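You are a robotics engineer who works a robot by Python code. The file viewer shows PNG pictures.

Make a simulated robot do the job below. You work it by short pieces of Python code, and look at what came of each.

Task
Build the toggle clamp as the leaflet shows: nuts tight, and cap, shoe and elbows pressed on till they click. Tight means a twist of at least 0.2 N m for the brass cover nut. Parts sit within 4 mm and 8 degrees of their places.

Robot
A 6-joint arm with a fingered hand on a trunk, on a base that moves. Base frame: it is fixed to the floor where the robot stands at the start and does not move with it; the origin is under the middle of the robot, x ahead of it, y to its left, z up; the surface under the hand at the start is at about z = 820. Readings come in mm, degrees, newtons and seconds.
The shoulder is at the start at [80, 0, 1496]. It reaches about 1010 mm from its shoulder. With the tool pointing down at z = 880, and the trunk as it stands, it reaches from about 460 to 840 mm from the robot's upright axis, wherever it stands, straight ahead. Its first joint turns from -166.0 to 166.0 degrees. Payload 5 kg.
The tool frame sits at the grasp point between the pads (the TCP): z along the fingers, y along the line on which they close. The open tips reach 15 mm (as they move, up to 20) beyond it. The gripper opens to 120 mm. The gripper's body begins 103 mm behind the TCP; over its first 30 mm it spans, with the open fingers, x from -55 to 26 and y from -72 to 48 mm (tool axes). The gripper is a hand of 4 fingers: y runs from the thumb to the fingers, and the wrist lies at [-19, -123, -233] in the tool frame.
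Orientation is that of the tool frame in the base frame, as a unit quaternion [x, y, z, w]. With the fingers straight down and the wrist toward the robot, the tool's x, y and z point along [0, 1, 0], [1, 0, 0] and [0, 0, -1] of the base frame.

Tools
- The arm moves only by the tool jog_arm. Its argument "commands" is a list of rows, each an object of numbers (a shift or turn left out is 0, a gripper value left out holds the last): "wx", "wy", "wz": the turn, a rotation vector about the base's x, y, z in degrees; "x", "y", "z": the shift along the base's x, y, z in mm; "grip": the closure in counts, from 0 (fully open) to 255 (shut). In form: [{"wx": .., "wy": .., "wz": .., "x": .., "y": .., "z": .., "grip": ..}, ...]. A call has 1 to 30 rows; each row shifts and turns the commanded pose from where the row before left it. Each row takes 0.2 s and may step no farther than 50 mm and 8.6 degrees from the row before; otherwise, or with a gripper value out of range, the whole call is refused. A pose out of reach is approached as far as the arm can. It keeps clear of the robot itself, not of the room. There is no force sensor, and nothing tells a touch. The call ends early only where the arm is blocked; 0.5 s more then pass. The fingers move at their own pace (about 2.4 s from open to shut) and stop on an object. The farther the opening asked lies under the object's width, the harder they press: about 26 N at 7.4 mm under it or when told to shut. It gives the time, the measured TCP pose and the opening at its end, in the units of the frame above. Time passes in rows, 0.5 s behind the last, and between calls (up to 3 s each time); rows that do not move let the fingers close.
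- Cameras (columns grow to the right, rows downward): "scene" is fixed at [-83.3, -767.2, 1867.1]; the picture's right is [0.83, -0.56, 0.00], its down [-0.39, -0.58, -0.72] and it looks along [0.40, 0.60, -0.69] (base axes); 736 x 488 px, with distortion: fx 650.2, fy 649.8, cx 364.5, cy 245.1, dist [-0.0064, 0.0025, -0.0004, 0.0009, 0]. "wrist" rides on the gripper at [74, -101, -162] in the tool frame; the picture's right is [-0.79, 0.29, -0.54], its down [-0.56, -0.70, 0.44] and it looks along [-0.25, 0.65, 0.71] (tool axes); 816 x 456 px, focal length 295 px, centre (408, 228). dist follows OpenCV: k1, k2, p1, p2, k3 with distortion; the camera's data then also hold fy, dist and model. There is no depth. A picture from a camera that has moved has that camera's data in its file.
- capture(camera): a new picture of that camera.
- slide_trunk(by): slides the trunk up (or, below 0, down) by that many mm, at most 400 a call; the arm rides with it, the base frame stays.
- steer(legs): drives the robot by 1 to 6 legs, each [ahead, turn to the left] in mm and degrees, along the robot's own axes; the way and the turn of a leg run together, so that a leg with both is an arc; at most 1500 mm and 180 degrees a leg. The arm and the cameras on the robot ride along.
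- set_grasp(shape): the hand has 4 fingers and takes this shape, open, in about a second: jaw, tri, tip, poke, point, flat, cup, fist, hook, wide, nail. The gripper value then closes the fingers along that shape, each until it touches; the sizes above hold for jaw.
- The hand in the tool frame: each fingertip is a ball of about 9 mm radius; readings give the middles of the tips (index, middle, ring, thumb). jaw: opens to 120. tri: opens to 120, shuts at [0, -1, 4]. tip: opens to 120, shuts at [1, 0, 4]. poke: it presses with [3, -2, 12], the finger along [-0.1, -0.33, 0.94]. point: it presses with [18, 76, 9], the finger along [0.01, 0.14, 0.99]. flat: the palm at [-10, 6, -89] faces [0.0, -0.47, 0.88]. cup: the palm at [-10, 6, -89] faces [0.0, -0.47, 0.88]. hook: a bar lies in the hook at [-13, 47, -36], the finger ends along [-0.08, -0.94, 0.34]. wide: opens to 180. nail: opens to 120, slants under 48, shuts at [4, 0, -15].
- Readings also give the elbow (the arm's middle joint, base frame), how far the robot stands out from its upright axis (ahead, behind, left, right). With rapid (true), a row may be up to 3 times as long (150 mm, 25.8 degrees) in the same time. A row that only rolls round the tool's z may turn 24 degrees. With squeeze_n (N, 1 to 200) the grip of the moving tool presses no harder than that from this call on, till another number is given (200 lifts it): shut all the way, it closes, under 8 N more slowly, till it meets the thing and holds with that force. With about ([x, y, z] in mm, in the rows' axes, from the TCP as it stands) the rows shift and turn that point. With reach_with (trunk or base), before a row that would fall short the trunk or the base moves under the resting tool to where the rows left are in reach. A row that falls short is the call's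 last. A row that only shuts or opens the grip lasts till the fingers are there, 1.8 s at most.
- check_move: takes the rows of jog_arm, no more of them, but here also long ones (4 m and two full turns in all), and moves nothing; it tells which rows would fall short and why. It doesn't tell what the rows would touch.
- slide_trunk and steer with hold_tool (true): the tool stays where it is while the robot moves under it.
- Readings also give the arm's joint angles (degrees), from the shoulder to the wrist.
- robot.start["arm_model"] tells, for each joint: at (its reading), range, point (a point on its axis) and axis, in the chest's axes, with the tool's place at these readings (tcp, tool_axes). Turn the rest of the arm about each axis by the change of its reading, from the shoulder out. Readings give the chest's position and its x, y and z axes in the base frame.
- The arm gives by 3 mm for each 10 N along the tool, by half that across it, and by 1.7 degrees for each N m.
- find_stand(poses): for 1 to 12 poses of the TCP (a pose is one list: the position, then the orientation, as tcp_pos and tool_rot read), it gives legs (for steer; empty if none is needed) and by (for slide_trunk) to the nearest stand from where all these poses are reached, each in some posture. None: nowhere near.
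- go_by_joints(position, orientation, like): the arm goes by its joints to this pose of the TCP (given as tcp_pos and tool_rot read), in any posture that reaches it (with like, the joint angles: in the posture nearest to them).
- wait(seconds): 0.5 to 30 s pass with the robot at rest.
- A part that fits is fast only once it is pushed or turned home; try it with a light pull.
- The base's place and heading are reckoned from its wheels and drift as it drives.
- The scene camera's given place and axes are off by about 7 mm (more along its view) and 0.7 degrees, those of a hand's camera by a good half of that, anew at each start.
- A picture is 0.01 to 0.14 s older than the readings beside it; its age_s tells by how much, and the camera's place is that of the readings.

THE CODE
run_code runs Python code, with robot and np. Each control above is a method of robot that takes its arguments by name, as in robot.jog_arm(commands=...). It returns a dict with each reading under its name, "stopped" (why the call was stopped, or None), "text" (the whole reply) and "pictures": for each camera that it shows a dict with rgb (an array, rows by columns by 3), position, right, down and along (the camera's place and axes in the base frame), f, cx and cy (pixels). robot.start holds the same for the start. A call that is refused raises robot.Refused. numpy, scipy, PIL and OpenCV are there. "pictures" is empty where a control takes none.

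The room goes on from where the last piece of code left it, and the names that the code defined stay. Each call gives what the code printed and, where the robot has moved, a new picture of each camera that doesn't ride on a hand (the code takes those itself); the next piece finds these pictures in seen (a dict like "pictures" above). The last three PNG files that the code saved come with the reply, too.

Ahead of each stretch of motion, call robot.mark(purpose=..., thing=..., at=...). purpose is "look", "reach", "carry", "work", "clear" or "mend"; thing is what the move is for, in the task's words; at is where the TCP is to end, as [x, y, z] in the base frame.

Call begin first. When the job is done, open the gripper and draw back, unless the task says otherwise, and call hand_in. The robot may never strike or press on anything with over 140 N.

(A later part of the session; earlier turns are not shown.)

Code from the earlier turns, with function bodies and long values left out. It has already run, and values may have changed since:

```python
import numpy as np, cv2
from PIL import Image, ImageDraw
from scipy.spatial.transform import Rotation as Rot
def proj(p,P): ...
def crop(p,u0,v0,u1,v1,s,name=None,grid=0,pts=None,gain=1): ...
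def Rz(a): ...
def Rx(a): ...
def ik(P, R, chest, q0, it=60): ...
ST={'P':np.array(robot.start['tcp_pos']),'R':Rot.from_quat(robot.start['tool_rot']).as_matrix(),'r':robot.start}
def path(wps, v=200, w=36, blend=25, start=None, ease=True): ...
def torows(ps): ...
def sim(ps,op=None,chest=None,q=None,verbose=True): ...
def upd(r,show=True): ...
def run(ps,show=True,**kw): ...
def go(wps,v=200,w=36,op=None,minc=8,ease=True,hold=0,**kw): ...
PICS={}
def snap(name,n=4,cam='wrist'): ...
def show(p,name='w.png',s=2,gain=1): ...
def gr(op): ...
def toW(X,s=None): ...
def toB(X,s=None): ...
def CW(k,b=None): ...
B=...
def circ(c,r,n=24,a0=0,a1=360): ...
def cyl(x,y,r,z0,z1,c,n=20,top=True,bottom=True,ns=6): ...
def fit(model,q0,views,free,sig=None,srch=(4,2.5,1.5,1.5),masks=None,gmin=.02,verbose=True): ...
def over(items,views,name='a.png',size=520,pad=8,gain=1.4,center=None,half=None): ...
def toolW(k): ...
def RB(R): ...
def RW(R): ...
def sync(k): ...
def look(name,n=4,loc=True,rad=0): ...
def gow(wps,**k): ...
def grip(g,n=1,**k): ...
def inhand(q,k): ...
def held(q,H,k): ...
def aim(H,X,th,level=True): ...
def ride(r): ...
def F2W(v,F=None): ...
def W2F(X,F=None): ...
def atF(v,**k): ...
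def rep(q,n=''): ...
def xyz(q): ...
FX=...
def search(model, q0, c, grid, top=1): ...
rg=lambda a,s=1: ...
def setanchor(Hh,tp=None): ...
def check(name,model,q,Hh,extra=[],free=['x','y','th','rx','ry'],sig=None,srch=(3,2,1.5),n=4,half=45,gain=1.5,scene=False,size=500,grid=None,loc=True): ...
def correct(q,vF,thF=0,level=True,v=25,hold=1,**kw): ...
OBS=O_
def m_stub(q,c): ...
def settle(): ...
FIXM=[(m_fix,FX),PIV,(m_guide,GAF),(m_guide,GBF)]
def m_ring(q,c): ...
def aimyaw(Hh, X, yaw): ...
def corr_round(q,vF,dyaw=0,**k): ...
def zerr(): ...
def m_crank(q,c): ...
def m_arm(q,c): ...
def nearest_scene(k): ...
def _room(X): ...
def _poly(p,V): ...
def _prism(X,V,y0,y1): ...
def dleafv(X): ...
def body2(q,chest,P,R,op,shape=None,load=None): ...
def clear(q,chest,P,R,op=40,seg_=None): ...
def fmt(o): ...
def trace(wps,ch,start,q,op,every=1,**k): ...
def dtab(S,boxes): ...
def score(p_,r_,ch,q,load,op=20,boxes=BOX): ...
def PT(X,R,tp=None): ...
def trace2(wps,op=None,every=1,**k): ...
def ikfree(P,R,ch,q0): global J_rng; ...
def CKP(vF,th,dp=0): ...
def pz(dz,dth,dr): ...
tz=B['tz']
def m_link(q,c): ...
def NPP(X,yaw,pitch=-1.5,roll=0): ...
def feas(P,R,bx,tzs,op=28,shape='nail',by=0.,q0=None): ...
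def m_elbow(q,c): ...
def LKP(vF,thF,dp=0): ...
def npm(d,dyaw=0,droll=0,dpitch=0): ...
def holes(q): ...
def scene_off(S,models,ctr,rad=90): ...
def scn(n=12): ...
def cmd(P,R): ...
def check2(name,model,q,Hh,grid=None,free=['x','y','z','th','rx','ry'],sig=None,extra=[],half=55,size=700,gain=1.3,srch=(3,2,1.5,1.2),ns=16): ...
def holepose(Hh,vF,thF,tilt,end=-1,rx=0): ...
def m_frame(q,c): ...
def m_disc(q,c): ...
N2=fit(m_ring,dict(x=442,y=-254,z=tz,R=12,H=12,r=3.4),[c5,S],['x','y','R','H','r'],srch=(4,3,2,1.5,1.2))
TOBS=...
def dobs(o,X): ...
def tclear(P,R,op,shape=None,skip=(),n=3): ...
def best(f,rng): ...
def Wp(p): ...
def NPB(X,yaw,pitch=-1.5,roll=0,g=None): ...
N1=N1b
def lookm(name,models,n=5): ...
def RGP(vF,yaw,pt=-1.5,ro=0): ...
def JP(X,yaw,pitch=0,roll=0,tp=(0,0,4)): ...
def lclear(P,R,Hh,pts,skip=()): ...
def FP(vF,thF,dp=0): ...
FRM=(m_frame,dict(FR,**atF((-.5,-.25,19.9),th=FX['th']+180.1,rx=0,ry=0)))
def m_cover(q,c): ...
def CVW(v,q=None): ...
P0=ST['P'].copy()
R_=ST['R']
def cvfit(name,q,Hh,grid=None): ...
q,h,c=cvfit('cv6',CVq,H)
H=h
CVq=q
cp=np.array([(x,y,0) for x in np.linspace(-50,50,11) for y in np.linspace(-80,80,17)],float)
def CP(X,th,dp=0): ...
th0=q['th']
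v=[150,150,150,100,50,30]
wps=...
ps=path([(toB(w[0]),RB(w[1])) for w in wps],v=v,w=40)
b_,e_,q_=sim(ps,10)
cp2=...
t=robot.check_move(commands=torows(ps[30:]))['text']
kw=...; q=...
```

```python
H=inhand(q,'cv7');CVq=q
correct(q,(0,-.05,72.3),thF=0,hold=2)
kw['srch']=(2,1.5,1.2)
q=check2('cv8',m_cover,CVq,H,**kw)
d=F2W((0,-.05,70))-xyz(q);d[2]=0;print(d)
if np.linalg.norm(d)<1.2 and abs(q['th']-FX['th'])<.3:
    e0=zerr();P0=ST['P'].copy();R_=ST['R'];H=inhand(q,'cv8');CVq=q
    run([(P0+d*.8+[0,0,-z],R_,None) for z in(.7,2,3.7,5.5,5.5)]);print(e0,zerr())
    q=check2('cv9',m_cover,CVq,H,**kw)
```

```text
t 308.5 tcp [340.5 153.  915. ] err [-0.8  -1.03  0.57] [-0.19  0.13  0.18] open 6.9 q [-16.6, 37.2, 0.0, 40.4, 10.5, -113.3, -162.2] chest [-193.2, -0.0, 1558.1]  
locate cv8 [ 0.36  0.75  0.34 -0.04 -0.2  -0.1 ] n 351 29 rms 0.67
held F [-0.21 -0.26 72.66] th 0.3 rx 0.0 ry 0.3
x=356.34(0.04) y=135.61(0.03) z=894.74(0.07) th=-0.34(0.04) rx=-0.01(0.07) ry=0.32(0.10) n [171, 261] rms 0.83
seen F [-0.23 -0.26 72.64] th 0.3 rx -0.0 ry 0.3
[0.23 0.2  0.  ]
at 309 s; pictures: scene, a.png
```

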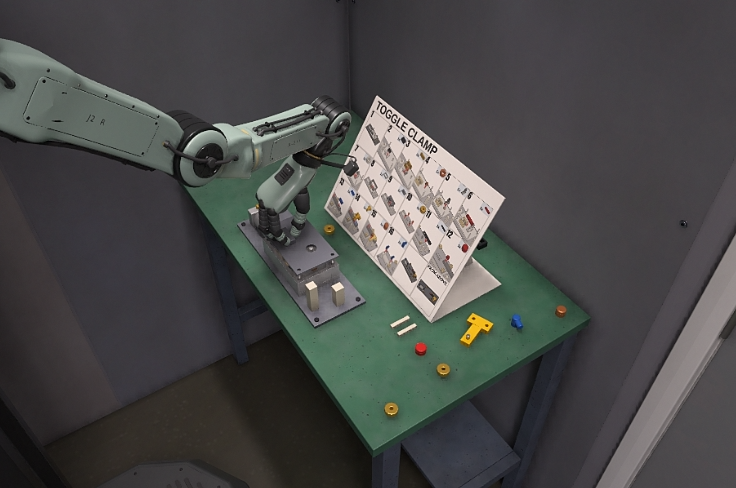

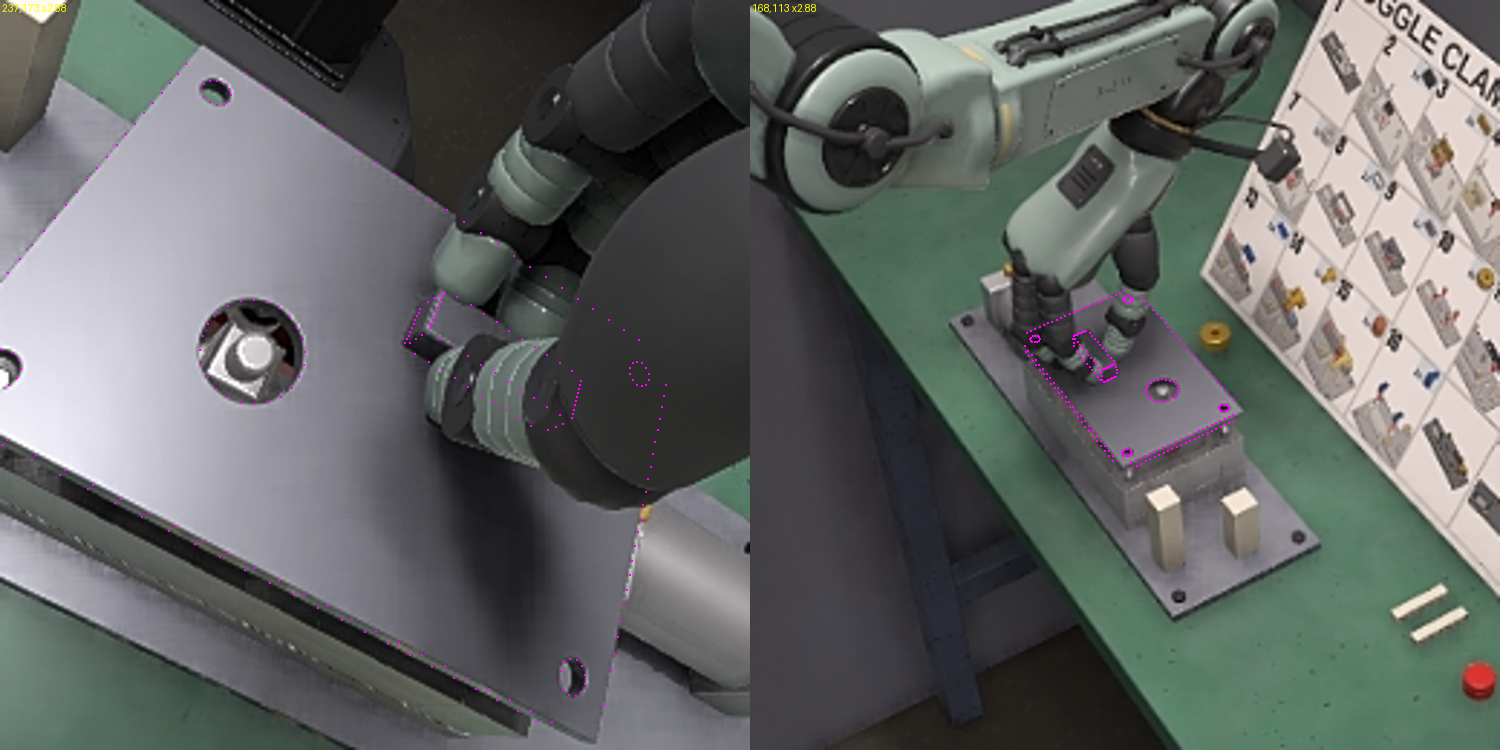

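```python
e0=zerr();H=inhand(q,'cv8');CVq=q
Xc=toB(xyz(q));P0=ST['P'].copy();dR=Rz(-.3);R_=dR@ST['R'];P1=Xc+dR@(P0-Xc)+d
run([(P1+[0,0,-z],R_,None) for z in(.5,1.5,3,4.7,6.3,6.3)]);print(e0,zerr())
q=check2('cv9',m_cover,CVq,H,**kw);print(inhand(q,'cv9')[0],H[0])
```

```text
t 309.8 tcp [339.  152.2 908.2] err [-2.61 -2.1   0.07] [-0.11  0.37 -0.17] open 6.9 q [-16.5, 38.0, 0.0, 37.8, 10.7, -111.6, -162.1] chest [-193.4, -0.3, 1558.1]  
0.5714665691552909 0.07146656915529093
locate cv9 [ 1.65  0.21  0.67  0.02 -0.14 -0.05] n 353 25 rms 0.68
held F [-0.43 -0.17 66.48] th -0.1 rx 0.1 ry 0.5
x=356.16(0.04) y=135.69(0.03) z=888.59(0.07) th=-0.83(0.04) rx=0.05(0.07) ry=0.28(0.11) n [175, 252] rms 0.84
seen F [-0.41 -0.18 66.48] th -0.2 rx 0.0 ry 0.3
[ 15.76 -14.46  20.8 ] [ 15.76 -14.44  20.8 ]
at 310 s; pictures: scene, a.png
```

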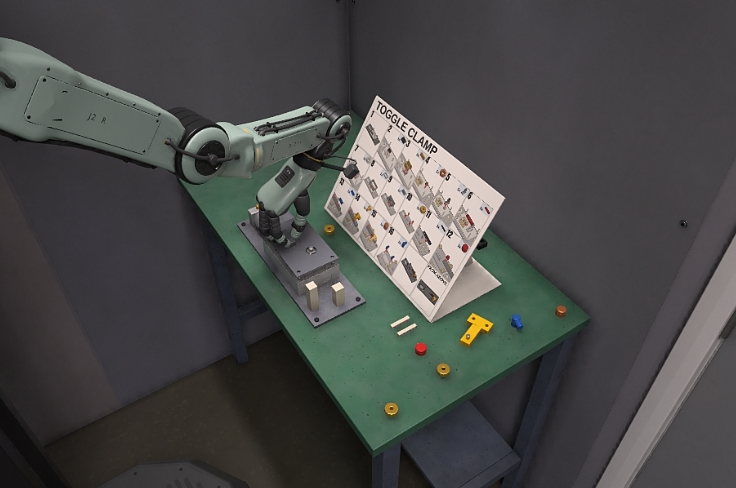

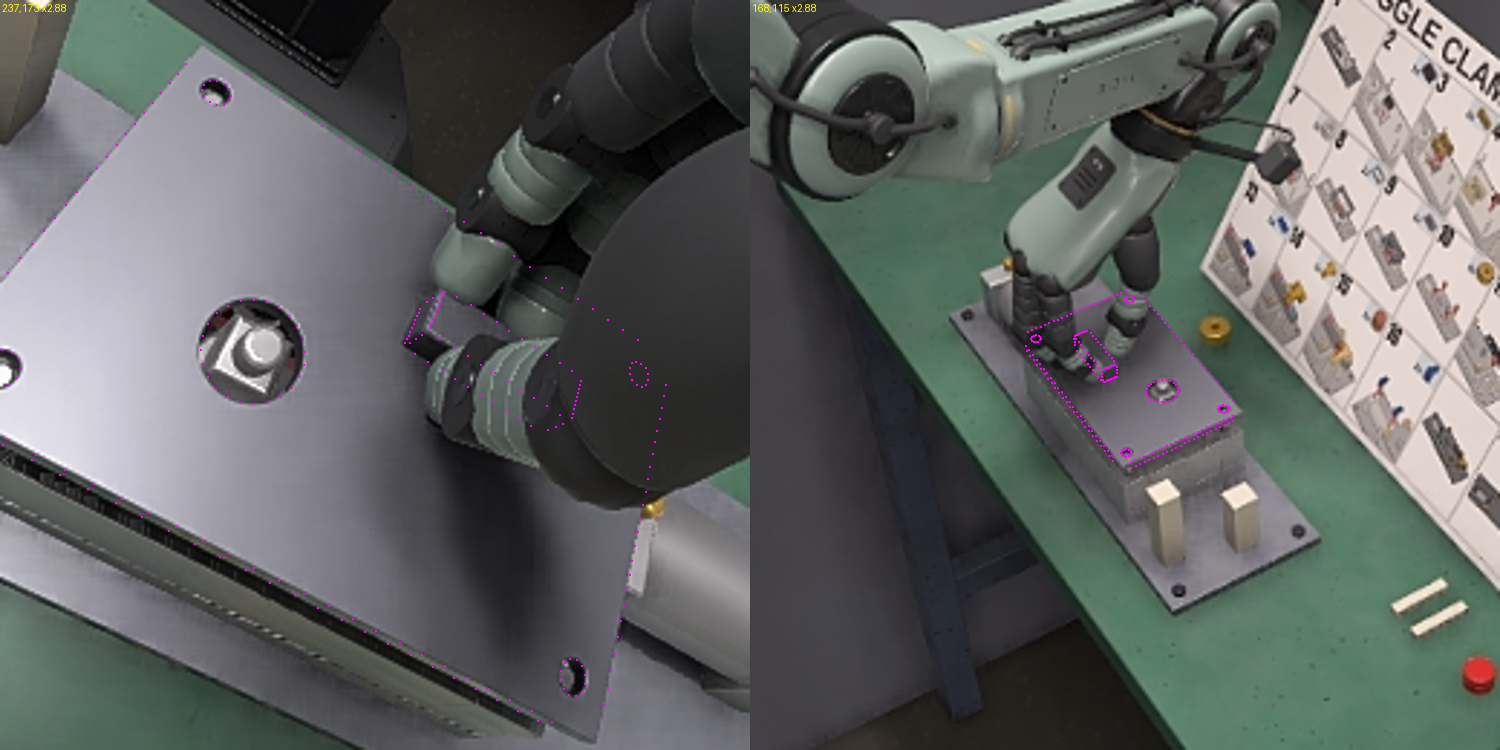

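```python
H=inhand(q,'cv9');CVq=q
P0=ST['P'].copy();d=np.array([.4,.15,0])
ps=[(P0+d+[0,0,-z],R_,None) for z in(3,7,11,14,15.8,16.2)];sim(ps)
run(ps);print(zerr())
q=check2('cv10',m_cover,CVq,H,**kw)
if W2F(xyz(q))[2]<52.3:
    robot.mark(purpose='clear',thing='cover',at=[float(v_) for v_ in ST['P']+[0,0,30]])
    grip(gr(36));ST['load']=None
    c=lookm('cv11',FIXM);S=scn(12)
    q=fit(m_cover,q,[c,S],['x','y','z','th','rx','ry'],srch=(2,1.5,1.2));rep(q);over([(m_cover,q)],[c,S],size=750,gain=1.1)
```

```text
sim rows 6 ikerr 0.0 {'leaf': (95, 'load', 4), 'wall': (276, 'wrist', 0), 'table': (143, 'hand', 5), 'q2': (64, 'col', 0)} q [ -16.75   41.64    0.     27.9    10.34 -105.17 -163.28]
t 312.2 tcp [339.4 153.8 899.4] err [-2.61 -0.65  7.47] [-0.19  0.45 -0.08] open 4.9 q [-16.6, 39.6, 0.0, 32.8, 10.4, -108.5, -162.7] chest [-193.4, 1.1, 1560.6] STOP: stopped in row 6: the arm was blocked; the commanded pose is now the measured one
t: 312.2
tcp_pos: [339.4, 153.8, 899.4]
tool_rot: [-0.705, 0.71, 0.0, -0.006]
opening: 4.9
shape: tri
fingertips: [[11.3, 6.5, 2.3], [-12.8, 6.5, 2.9], [-32.7, -4.6, -78.0], [0.2, 5.5, -2.6]]
joint angles: [-16.6, 39.6, 0.0, 32.8, 10.4, -108.5, -162.7]
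elbow: [165.7, 84.1, 1271.7]
joints allow a turn about the tool's z of: [330.0, -10.0]
trunk travel left (down, up): [-839.0, 1.0]
robot x, y, heading: [-192.6, 2.5, 0.0]
stands out: [718.0, 296.0, 338.0, 338.0]
chest position: [-193.4, 1.1, 1560.6]
chest axes: [[1.0, 0.0009, 0.0007], [-0.0009, 1.0, 0.0002], [-0.0007, -0.0002, 1.0]]
stopped in row 6: the arm was blocked; the commanded pose is now the measured one
Traceback (most recent call last):
  File "code197", line 4, in <module>
    run(ps);print(zerr())
    ~~~^^^^
RuntimeError: stopped
at 312 s; pictures: scene
```

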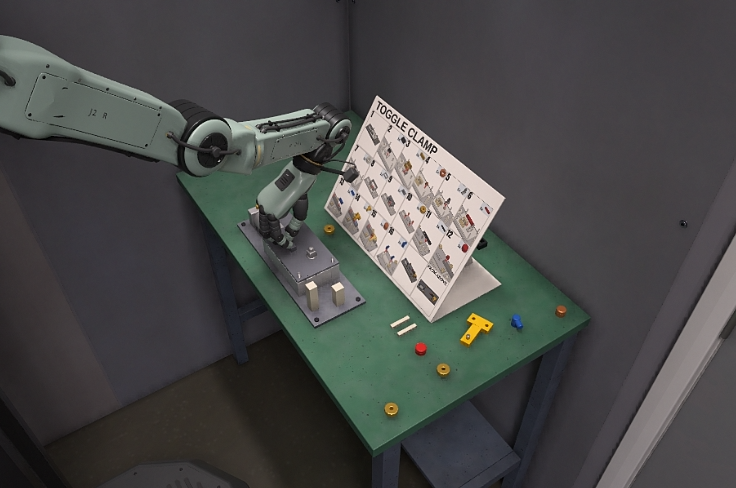

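```python
ST['P']=ST['Pm'].copy();ST['R']=ST['Rm'].copy();ST['load']=None
c=lookm('cv10',FIXM);S=scn(12)
q=fit(m_cover,dict(CVq,**atF((0,0,51),rx=0,ry=0)),[c,S],['x','y','z','th','rx','ry'],srch=(4,3,2,1.5,1.2));rep(q);over([(m_cover,q)],[c,S],size=750,gain=1.1)
P,R=toolW('cv10');print([W2F(P+R@np.array(t)) for t in ST['r']['fingertips']])
```

```text
locate cv10 [-0.48  0.4   1.57 -0.03 -0.01 -0.01] n 409 26 rms 0.70
x=356.90(0.04) y=136.62(0.03) z=872.58(0.07) th=-0.60(0.04) rx=-0.54(0.07) ry=-0.86(0.11) n [184, 253] rms 0.83
 F [ 0.32  0.76 50.48] th 0.1 rx -0.5 ry -0.9
[array([-22.6 ,   4.69,  75.68]), array([-22.73,  28.79,  74.88]), array([-11.23,  49.44, 155.53]), array([-21.63,  15.84,  80.48])]
at 312 s; pictures: a.png
```

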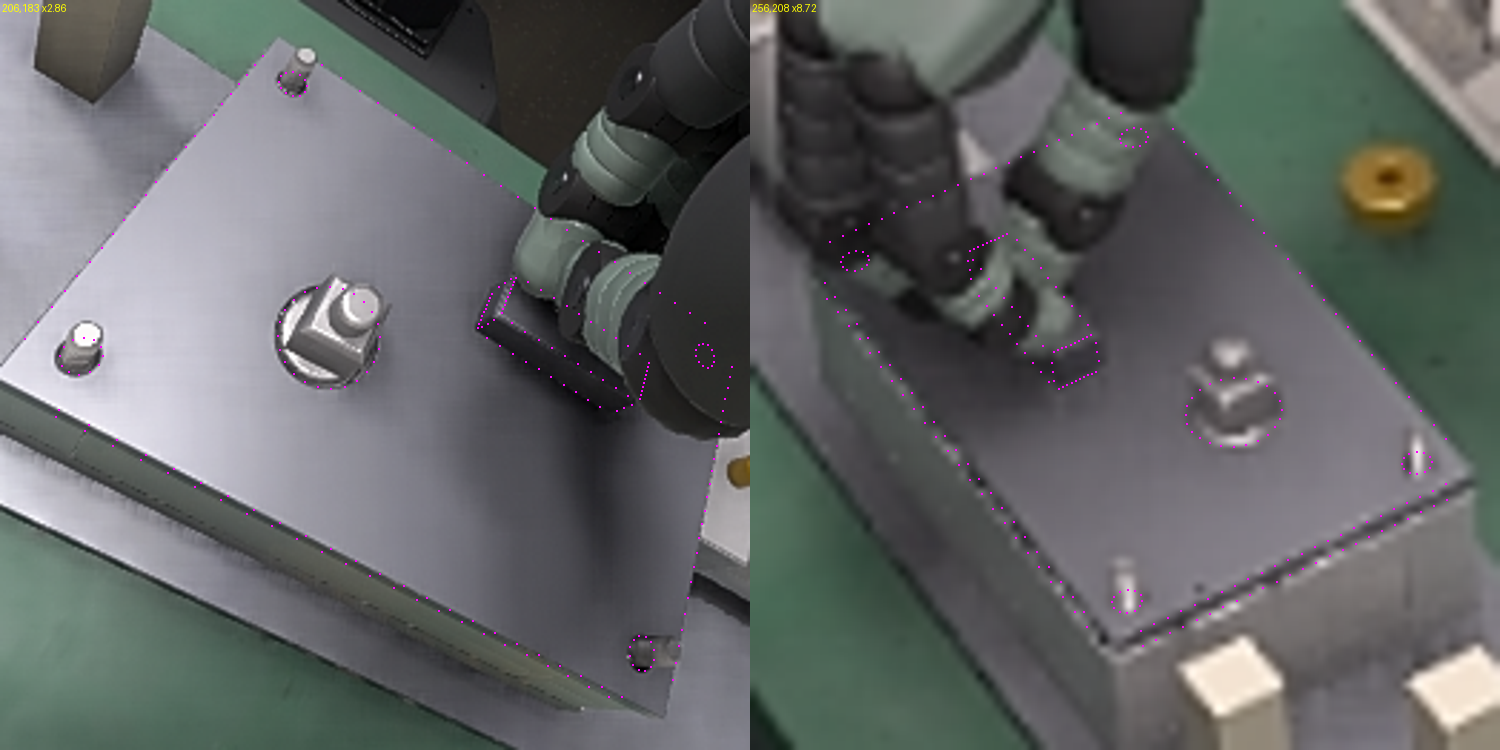

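```python
CVM=(m_cover,dict(q,**atF((.3,.5,50.9),rx=0,ry=0)));FIXM[:]=[FIXM[0],CVM]
N3=dict(N1,x=447,y=397);N4=dict(N1,x=467,y=200)
ims=[]
for k,N in(('r2a',N2),('r2f',N1),('gb1',N3),('gb2',N3),('ck6',N4),('fr1',N1),('ws1',N4),('ga2',N4),('ga3',N3),('fr12',N4),('r1e',N2),('cv6',N3)):
    c=CW(k);X=xyz(N)+[0,0,7];d=(X-c['position'])@c['along'];uv=proj(c,X);h=max(12,int(22*295/d))
    if d>0 and 0<uv[0]<816 and 0<uv[1]<456:
        im=crop(c,uv[0]-h,uv[1]-h,uv[0]+h,uv[1]+h,380/(2*h),gain=1.5);ImageDraw.Draw(im).text((3,3),k+' el %.0f'%np.degrees(np.arcsin(-(X-c['position'])[2]/np.linalg.norm(X-c['position']))),fill=(255,255,0));ims.append(im)
M=Image.new('RGB',(380*4,380*3))
for i,im in enumerate(ims):M.paste(im,(380*(i%4),380*(i//4)))
M.save('b.png')
crop(PICS['read2'],230,195,350,315,8,'l.png')
```

```text
at 312 s; pictures: b.png, l.png
```

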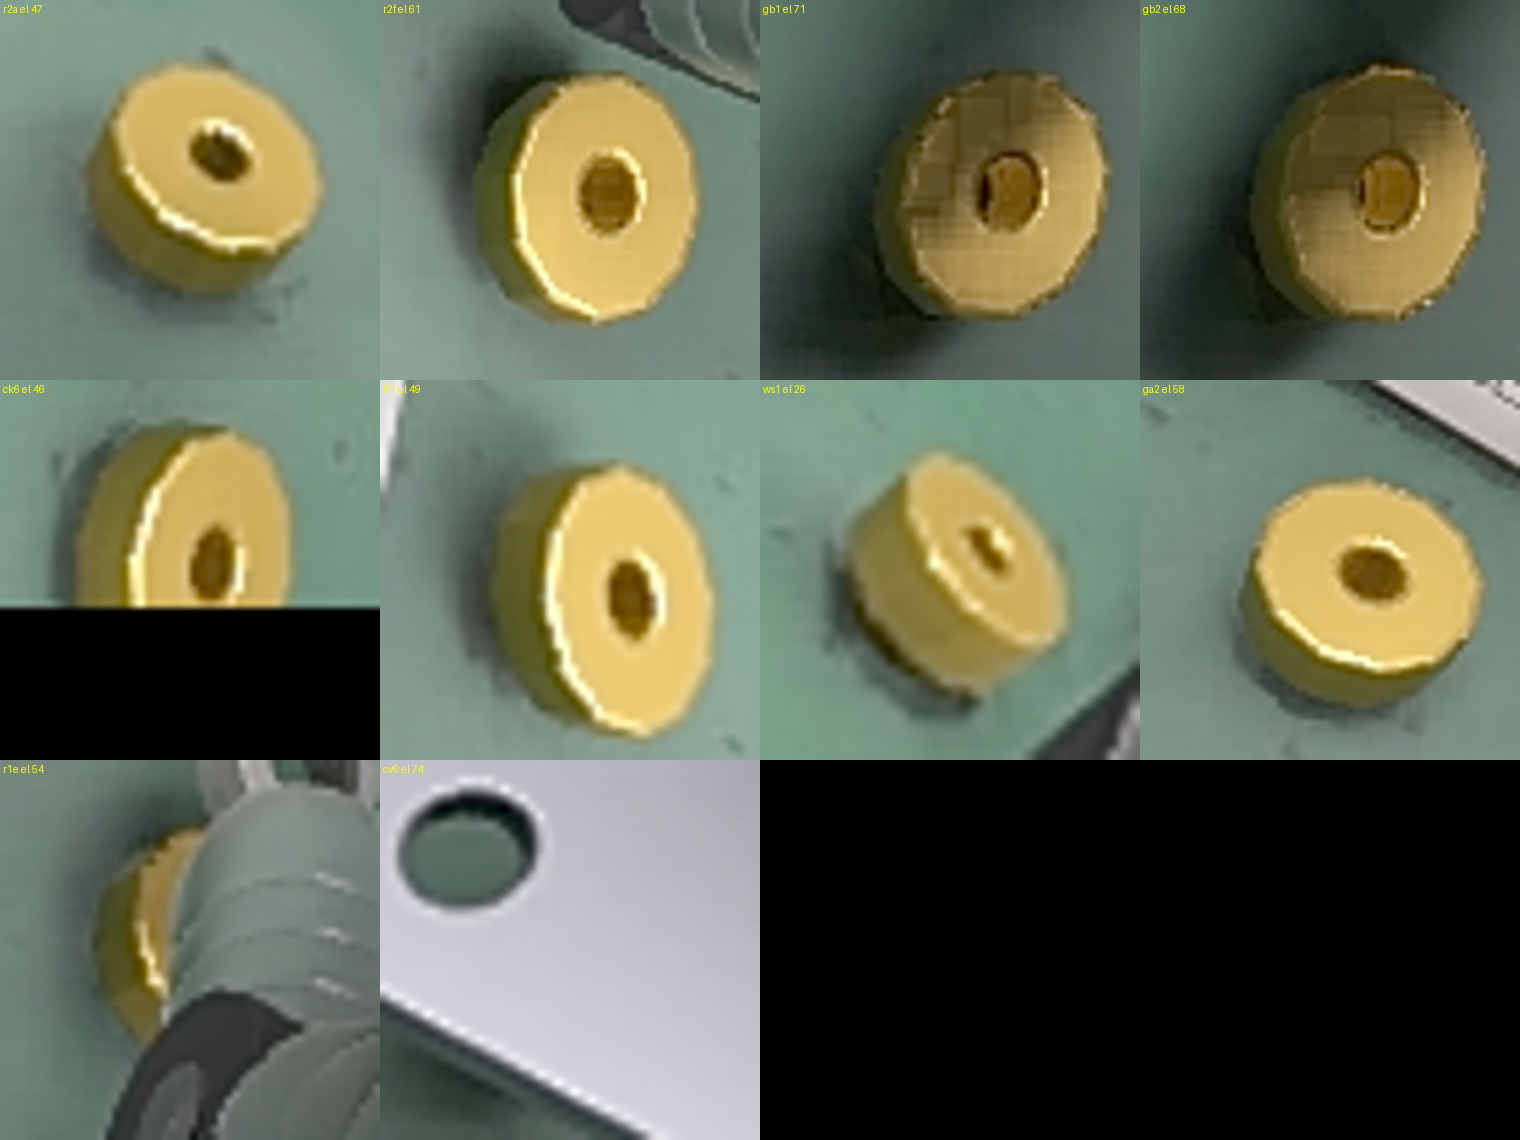

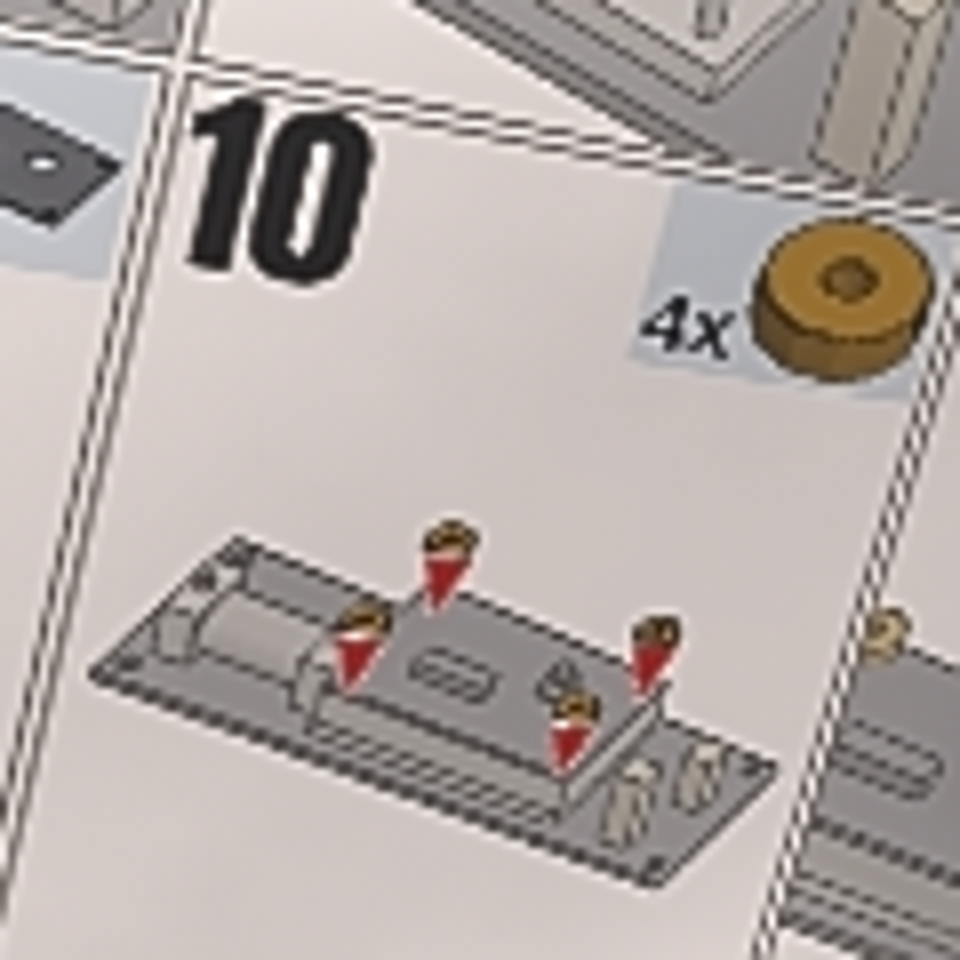

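```python
def m_nut(q,c):
    return np.r_[cyl(0,0,q['R'],q['hb'],q['H'],c,n=24),circ((0,0,q['H']),q['r'],12)]
S=scn(16)
N4=fit(m_nut,dict(x=467,y=200,z=tz,R=11.8,H=14,hb=4,r=3.5),[CW('ws1'),CW('ga2'),CW('ck5')],['x','y','R','H','hb','r'],srch=(5,3,2,1.5,1.2))
N3=fit(m_nut,dict(N4,x=447,y=397),[CW('gb1'),CW('gb2'),S],['x','y','R','H','hb','r'],srch=(5,3,2,1.5,1.2))
NUT=dict(N4)
N2=fit(m_nut,dict(NUT,x=N2['x'],y=N2['y']),[CW('r2a'),S],['x','y'],srch=(3,2,1.5,1.2))
N1=fit(m_nut,dict(NUT,x=N1['x'],y=N1['y']),[CW('fr1'),S],['x','y'],srch=(4,3,2,1.5,1.2))
def yrange(X,bx,tzz,y0=10,step=10,m6=113.5,mq4=18):
    ch=np.array([bx,0,tzz,0.]);az=np.degrees(np.arctan2(X[1],X[0]-bx));out=[]
    for sg in(1,-1):
        q=np.array([-az,10,0,90,0,-60,0.]);y=az;last=None
        while abs(y-az)<200:
            P,R=JP(X,y,0,0,tp=(0,0,0));q,e=ik(toB(P),RB(R),ch,q)
            if e>.5 or abs(q[5])>m6 or q[3]<mq4 or abs(q[6])>170 or q[1]<-14:break
            last=y;y+=sg*step
        out.append(last)
    return out
STUD={'A':(40,70),'B':(-40,70),'C':(40,-70),'D':(-40,-70)}
for bx in(-193,-165,-140):
  for tzz in(1560,1530):
    o=[]
    for k,s in STUD.items():
        a=yrange(F2W((*s,84)),bx,tzz);b=yrange(F2W((*s,70)),bx,tzz)
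        o.append('%s %s..%s'%(k,*[None if None in(x,y) else round(f(x,y)) for x,y,f in((a[0],b[0],min),(a[1],b[1],max))]))
    print(bx,tzz,*o,sep=' | ')
```

```text
x=465.30(0.07) y=195.74(0.05) R=11.93(0.05) H=14.33(0.10) hb=5.25(0.14) r=3.54(0.07) n [41, 60, 59] rms 0.81
x=446.85(0.10) y=396.54(0.08) R=11.18(0.04) H=14.60(0.31) hb=4.30(0.40) r=2.89(0.06) n [46, 42, 41] rms 0.95
x=440.67(0.07) y=-255.10(0.06) n [60, 58] rms 0.66
x=309.79(0.06) y=-269.54(0.07) n [59, 55] rms 0.72
-193 | 1560 | A 119..-91 | B 192..-108 | C 136..-134 | D 137..-103
-193 | 1530 | A 139..-111 | B 152..-88 | C 156..-124 | D 117..-93
-165 | 1560 | A 140..-110 | B 163..-87 | C 177..-153 | D 128..-102
-165 | 1530 | A 160..-130 | B 143..-77 | C 137..-103 | D 118..-92
-140 | 1560 | A 161..-129 | B 154..-86 | C 157..-113 | D None..None
-140 | 1530 | A 191..-89 | B 134..-76 | C 127..-93 | D None..None
at 312 s; pictures: none, as the robot has not moved
```

```python
import inspect
fs=[k for k,v in globals().items() if inspect.isfunction(v)]
print(robot.wait.__doc__)
r=ST['r'];print({k:v for k,v in r.items() if k not in('pictures','text')})
S=scn(8);show(S,'a.png',2,1.2)
p=snap('tmp0',4);show(p,'b.png',1.5,1.2)
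print(list(PICS.keys()))
print(TOBS); print(OBS); print(NUT); print(CVM[1] if isinstance(CVM,tuple) else CVM)
import dis
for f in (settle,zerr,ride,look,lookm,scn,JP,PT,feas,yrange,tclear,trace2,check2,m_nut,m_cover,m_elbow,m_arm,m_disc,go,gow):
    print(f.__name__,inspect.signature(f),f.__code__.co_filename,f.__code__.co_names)
```

```text
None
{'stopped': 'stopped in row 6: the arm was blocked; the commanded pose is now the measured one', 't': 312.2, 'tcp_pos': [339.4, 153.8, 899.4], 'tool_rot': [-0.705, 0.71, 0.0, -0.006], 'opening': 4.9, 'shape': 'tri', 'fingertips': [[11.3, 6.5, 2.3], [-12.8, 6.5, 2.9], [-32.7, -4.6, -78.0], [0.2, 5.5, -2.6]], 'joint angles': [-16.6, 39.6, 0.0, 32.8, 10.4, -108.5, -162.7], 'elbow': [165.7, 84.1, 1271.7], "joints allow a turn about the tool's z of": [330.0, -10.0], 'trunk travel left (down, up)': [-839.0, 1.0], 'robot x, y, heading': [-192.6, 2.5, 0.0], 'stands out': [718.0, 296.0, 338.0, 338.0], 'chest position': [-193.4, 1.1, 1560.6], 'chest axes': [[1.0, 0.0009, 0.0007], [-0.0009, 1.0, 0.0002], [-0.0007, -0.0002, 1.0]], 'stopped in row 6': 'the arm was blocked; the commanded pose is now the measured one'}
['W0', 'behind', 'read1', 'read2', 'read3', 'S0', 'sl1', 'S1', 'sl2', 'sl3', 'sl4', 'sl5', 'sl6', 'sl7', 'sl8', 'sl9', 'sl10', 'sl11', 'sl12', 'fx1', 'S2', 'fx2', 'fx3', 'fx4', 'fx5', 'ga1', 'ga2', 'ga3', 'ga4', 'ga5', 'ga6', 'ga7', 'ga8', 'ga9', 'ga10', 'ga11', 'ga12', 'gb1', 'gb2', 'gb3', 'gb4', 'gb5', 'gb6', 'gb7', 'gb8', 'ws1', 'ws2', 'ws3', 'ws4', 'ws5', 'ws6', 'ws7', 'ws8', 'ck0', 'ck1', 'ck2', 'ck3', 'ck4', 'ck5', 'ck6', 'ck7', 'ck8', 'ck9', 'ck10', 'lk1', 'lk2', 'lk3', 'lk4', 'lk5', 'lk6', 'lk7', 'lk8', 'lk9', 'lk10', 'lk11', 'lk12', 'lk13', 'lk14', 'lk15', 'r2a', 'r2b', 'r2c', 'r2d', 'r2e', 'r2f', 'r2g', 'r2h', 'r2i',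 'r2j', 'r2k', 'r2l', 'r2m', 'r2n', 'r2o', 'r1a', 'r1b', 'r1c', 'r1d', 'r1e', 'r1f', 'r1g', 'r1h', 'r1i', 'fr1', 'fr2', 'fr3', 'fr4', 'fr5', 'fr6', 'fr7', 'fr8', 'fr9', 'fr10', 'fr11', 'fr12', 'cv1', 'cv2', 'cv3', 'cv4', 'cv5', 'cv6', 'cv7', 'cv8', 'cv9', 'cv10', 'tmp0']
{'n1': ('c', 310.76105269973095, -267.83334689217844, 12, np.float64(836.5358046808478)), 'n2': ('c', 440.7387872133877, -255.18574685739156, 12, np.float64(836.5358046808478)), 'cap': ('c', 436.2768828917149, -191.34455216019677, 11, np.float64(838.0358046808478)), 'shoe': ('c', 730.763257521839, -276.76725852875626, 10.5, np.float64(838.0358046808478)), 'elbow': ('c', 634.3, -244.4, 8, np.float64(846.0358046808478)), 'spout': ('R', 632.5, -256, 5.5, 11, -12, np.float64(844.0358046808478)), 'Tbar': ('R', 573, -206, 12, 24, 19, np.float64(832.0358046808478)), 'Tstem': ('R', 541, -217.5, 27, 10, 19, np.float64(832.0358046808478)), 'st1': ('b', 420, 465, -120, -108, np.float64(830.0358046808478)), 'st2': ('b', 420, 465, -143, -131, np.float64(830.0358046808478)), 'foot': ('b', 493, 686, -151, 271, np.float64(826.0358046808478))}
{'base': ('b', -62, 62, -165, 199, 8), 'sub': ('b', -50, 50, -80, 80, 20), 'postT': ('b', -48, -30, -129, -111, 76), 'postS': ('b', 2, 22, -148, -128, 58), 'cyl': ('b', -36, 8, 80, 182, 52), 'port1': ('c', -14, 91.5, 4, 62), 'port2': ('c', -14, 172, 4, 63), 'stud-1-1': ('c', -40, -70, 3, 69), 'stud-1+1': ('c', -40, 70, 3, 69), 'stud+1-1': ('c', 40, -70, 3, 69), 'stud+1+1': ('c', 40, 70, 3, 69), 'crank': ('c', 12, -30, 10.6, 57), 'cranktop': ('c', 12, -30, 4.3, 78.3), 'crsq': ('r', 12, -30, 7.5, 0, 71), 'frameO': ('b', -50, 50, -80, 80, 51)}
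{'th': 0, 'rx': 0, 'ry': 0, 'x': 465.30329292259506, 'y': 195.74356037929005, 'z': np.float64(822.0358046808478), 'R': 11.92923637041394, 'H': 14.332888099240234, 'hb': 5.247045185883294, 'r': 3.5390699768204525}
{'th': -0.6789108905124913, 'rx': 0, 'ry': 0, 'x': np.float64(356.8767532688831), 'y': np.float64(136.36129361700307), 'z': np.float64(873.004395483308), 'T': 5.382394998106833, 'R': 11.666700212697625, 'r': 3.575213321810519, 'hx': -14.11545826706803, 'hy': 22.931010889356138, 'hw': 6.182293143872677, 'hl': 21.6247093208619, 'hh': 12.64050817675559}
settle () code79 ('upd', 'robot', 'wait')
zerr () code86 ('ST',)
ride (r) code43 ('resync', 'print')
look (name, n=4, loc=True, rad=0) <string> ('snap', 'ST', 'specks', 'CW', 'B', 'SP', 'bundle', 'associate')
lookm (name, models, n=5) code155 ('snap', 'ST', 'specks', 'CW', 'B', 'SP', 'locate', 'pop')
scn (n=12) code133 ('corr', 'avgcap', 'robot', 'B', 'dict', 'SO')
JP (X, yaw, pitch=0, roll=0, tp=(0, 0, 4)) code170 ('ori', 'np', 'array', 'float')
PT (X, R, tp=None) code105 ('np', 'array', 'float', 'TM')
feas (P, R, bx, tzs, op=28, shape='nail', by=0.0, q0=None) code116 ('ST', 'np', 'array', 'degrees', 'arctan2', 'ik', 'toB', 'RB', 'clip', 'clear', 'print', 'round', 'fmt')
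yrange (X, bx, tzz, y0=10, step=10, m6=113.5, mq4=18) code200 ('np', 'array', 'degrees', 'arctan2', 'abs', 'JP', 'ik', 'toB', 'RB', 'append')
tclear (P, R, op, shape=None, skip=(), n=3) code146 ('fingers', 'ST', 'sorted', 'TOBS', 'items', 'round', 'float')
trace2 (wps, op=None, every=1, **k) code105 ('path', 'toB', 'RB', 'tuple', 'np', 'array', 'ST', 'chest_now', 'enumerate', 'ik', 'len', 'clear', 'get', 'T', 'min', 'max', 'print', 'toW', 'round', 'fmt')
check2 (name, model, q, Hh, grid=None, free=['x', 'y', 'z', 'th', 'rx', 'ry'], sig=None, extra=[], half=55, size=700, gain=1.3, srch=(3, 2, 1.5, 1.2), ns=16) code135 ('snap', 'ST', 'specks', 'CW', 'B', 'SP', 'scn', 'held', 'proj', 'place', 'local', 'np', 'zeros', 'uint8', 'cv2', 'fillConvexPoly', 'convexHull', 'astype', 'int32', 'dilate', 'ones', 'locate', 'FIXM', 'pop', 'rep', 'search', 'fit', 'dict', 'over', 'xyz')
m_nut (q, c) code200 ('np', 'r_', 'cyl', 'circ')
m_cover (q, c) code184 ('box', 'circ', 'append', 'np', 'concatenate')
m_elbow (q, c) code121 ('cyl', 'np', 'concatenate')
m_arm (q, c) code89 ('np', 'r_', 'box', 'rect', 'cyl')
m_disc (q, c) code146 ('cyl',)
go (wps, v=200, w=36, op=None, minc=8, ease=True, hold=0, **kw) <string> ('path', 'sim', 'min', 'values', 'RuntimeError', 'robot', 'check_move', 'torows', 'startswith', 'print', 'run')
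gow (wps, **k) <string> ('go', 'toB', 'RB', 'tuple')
at 312 s; pictures: a.png, b.png
```

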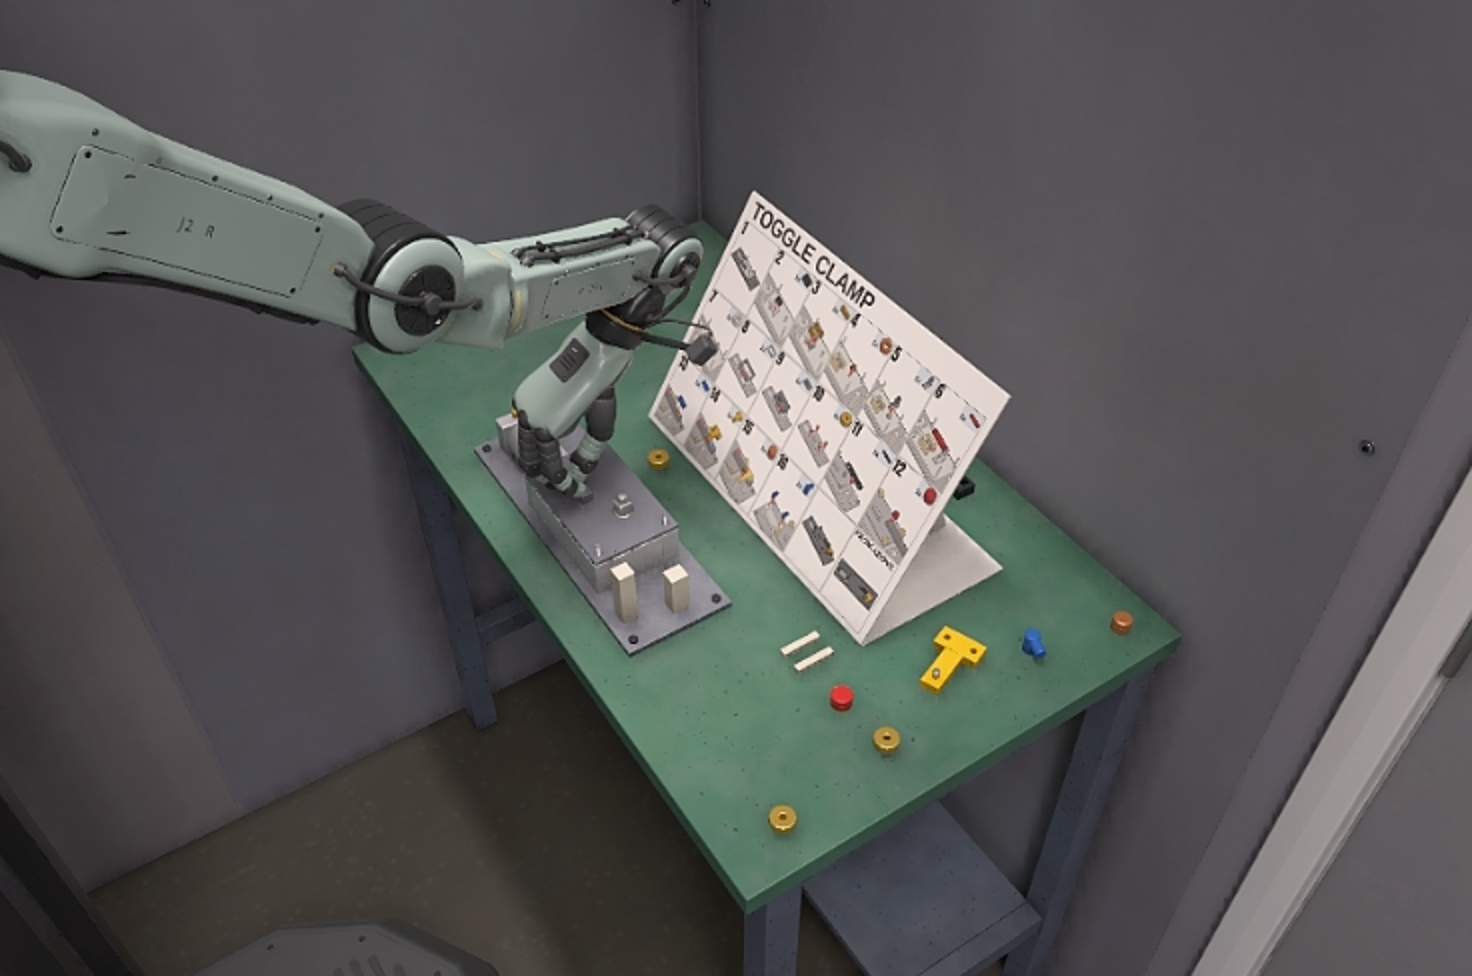

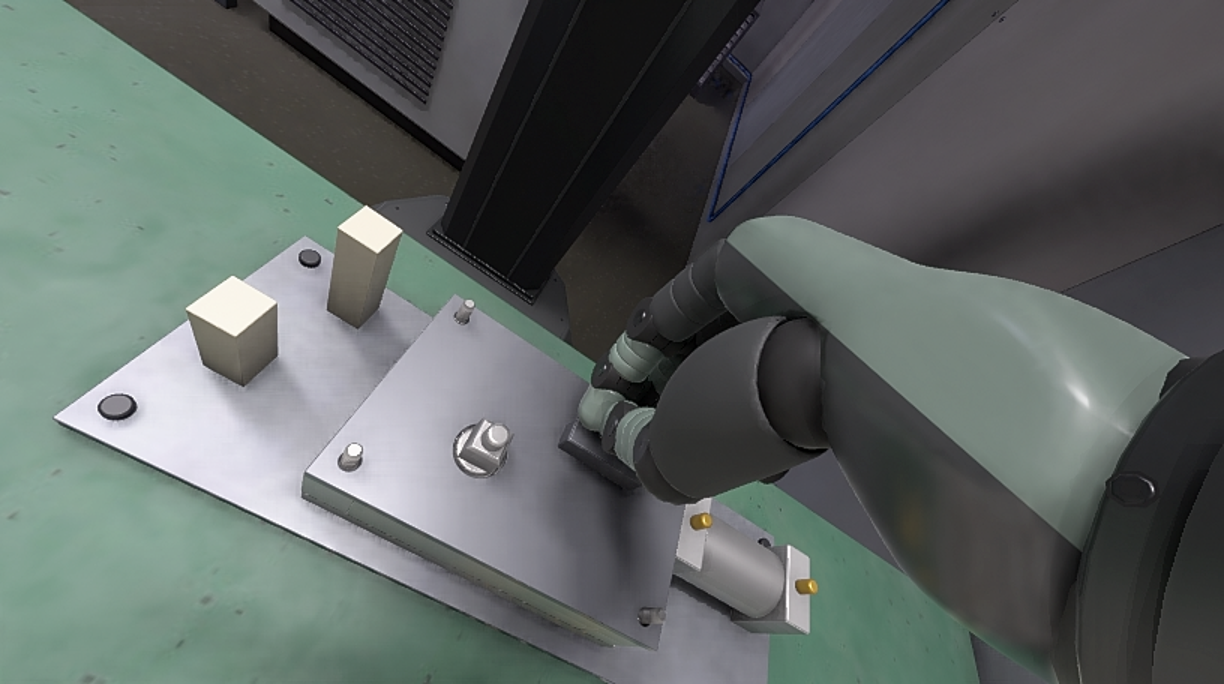

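```python
show(PICS['read1'],'a.png',2,1.0);show(PICS['read2'],'b.png',2,1.0);show(PICS['read3'],'c.png',2,1.0)
```

```text
at 312 s; pictures: a.png, b.png, c.png
```

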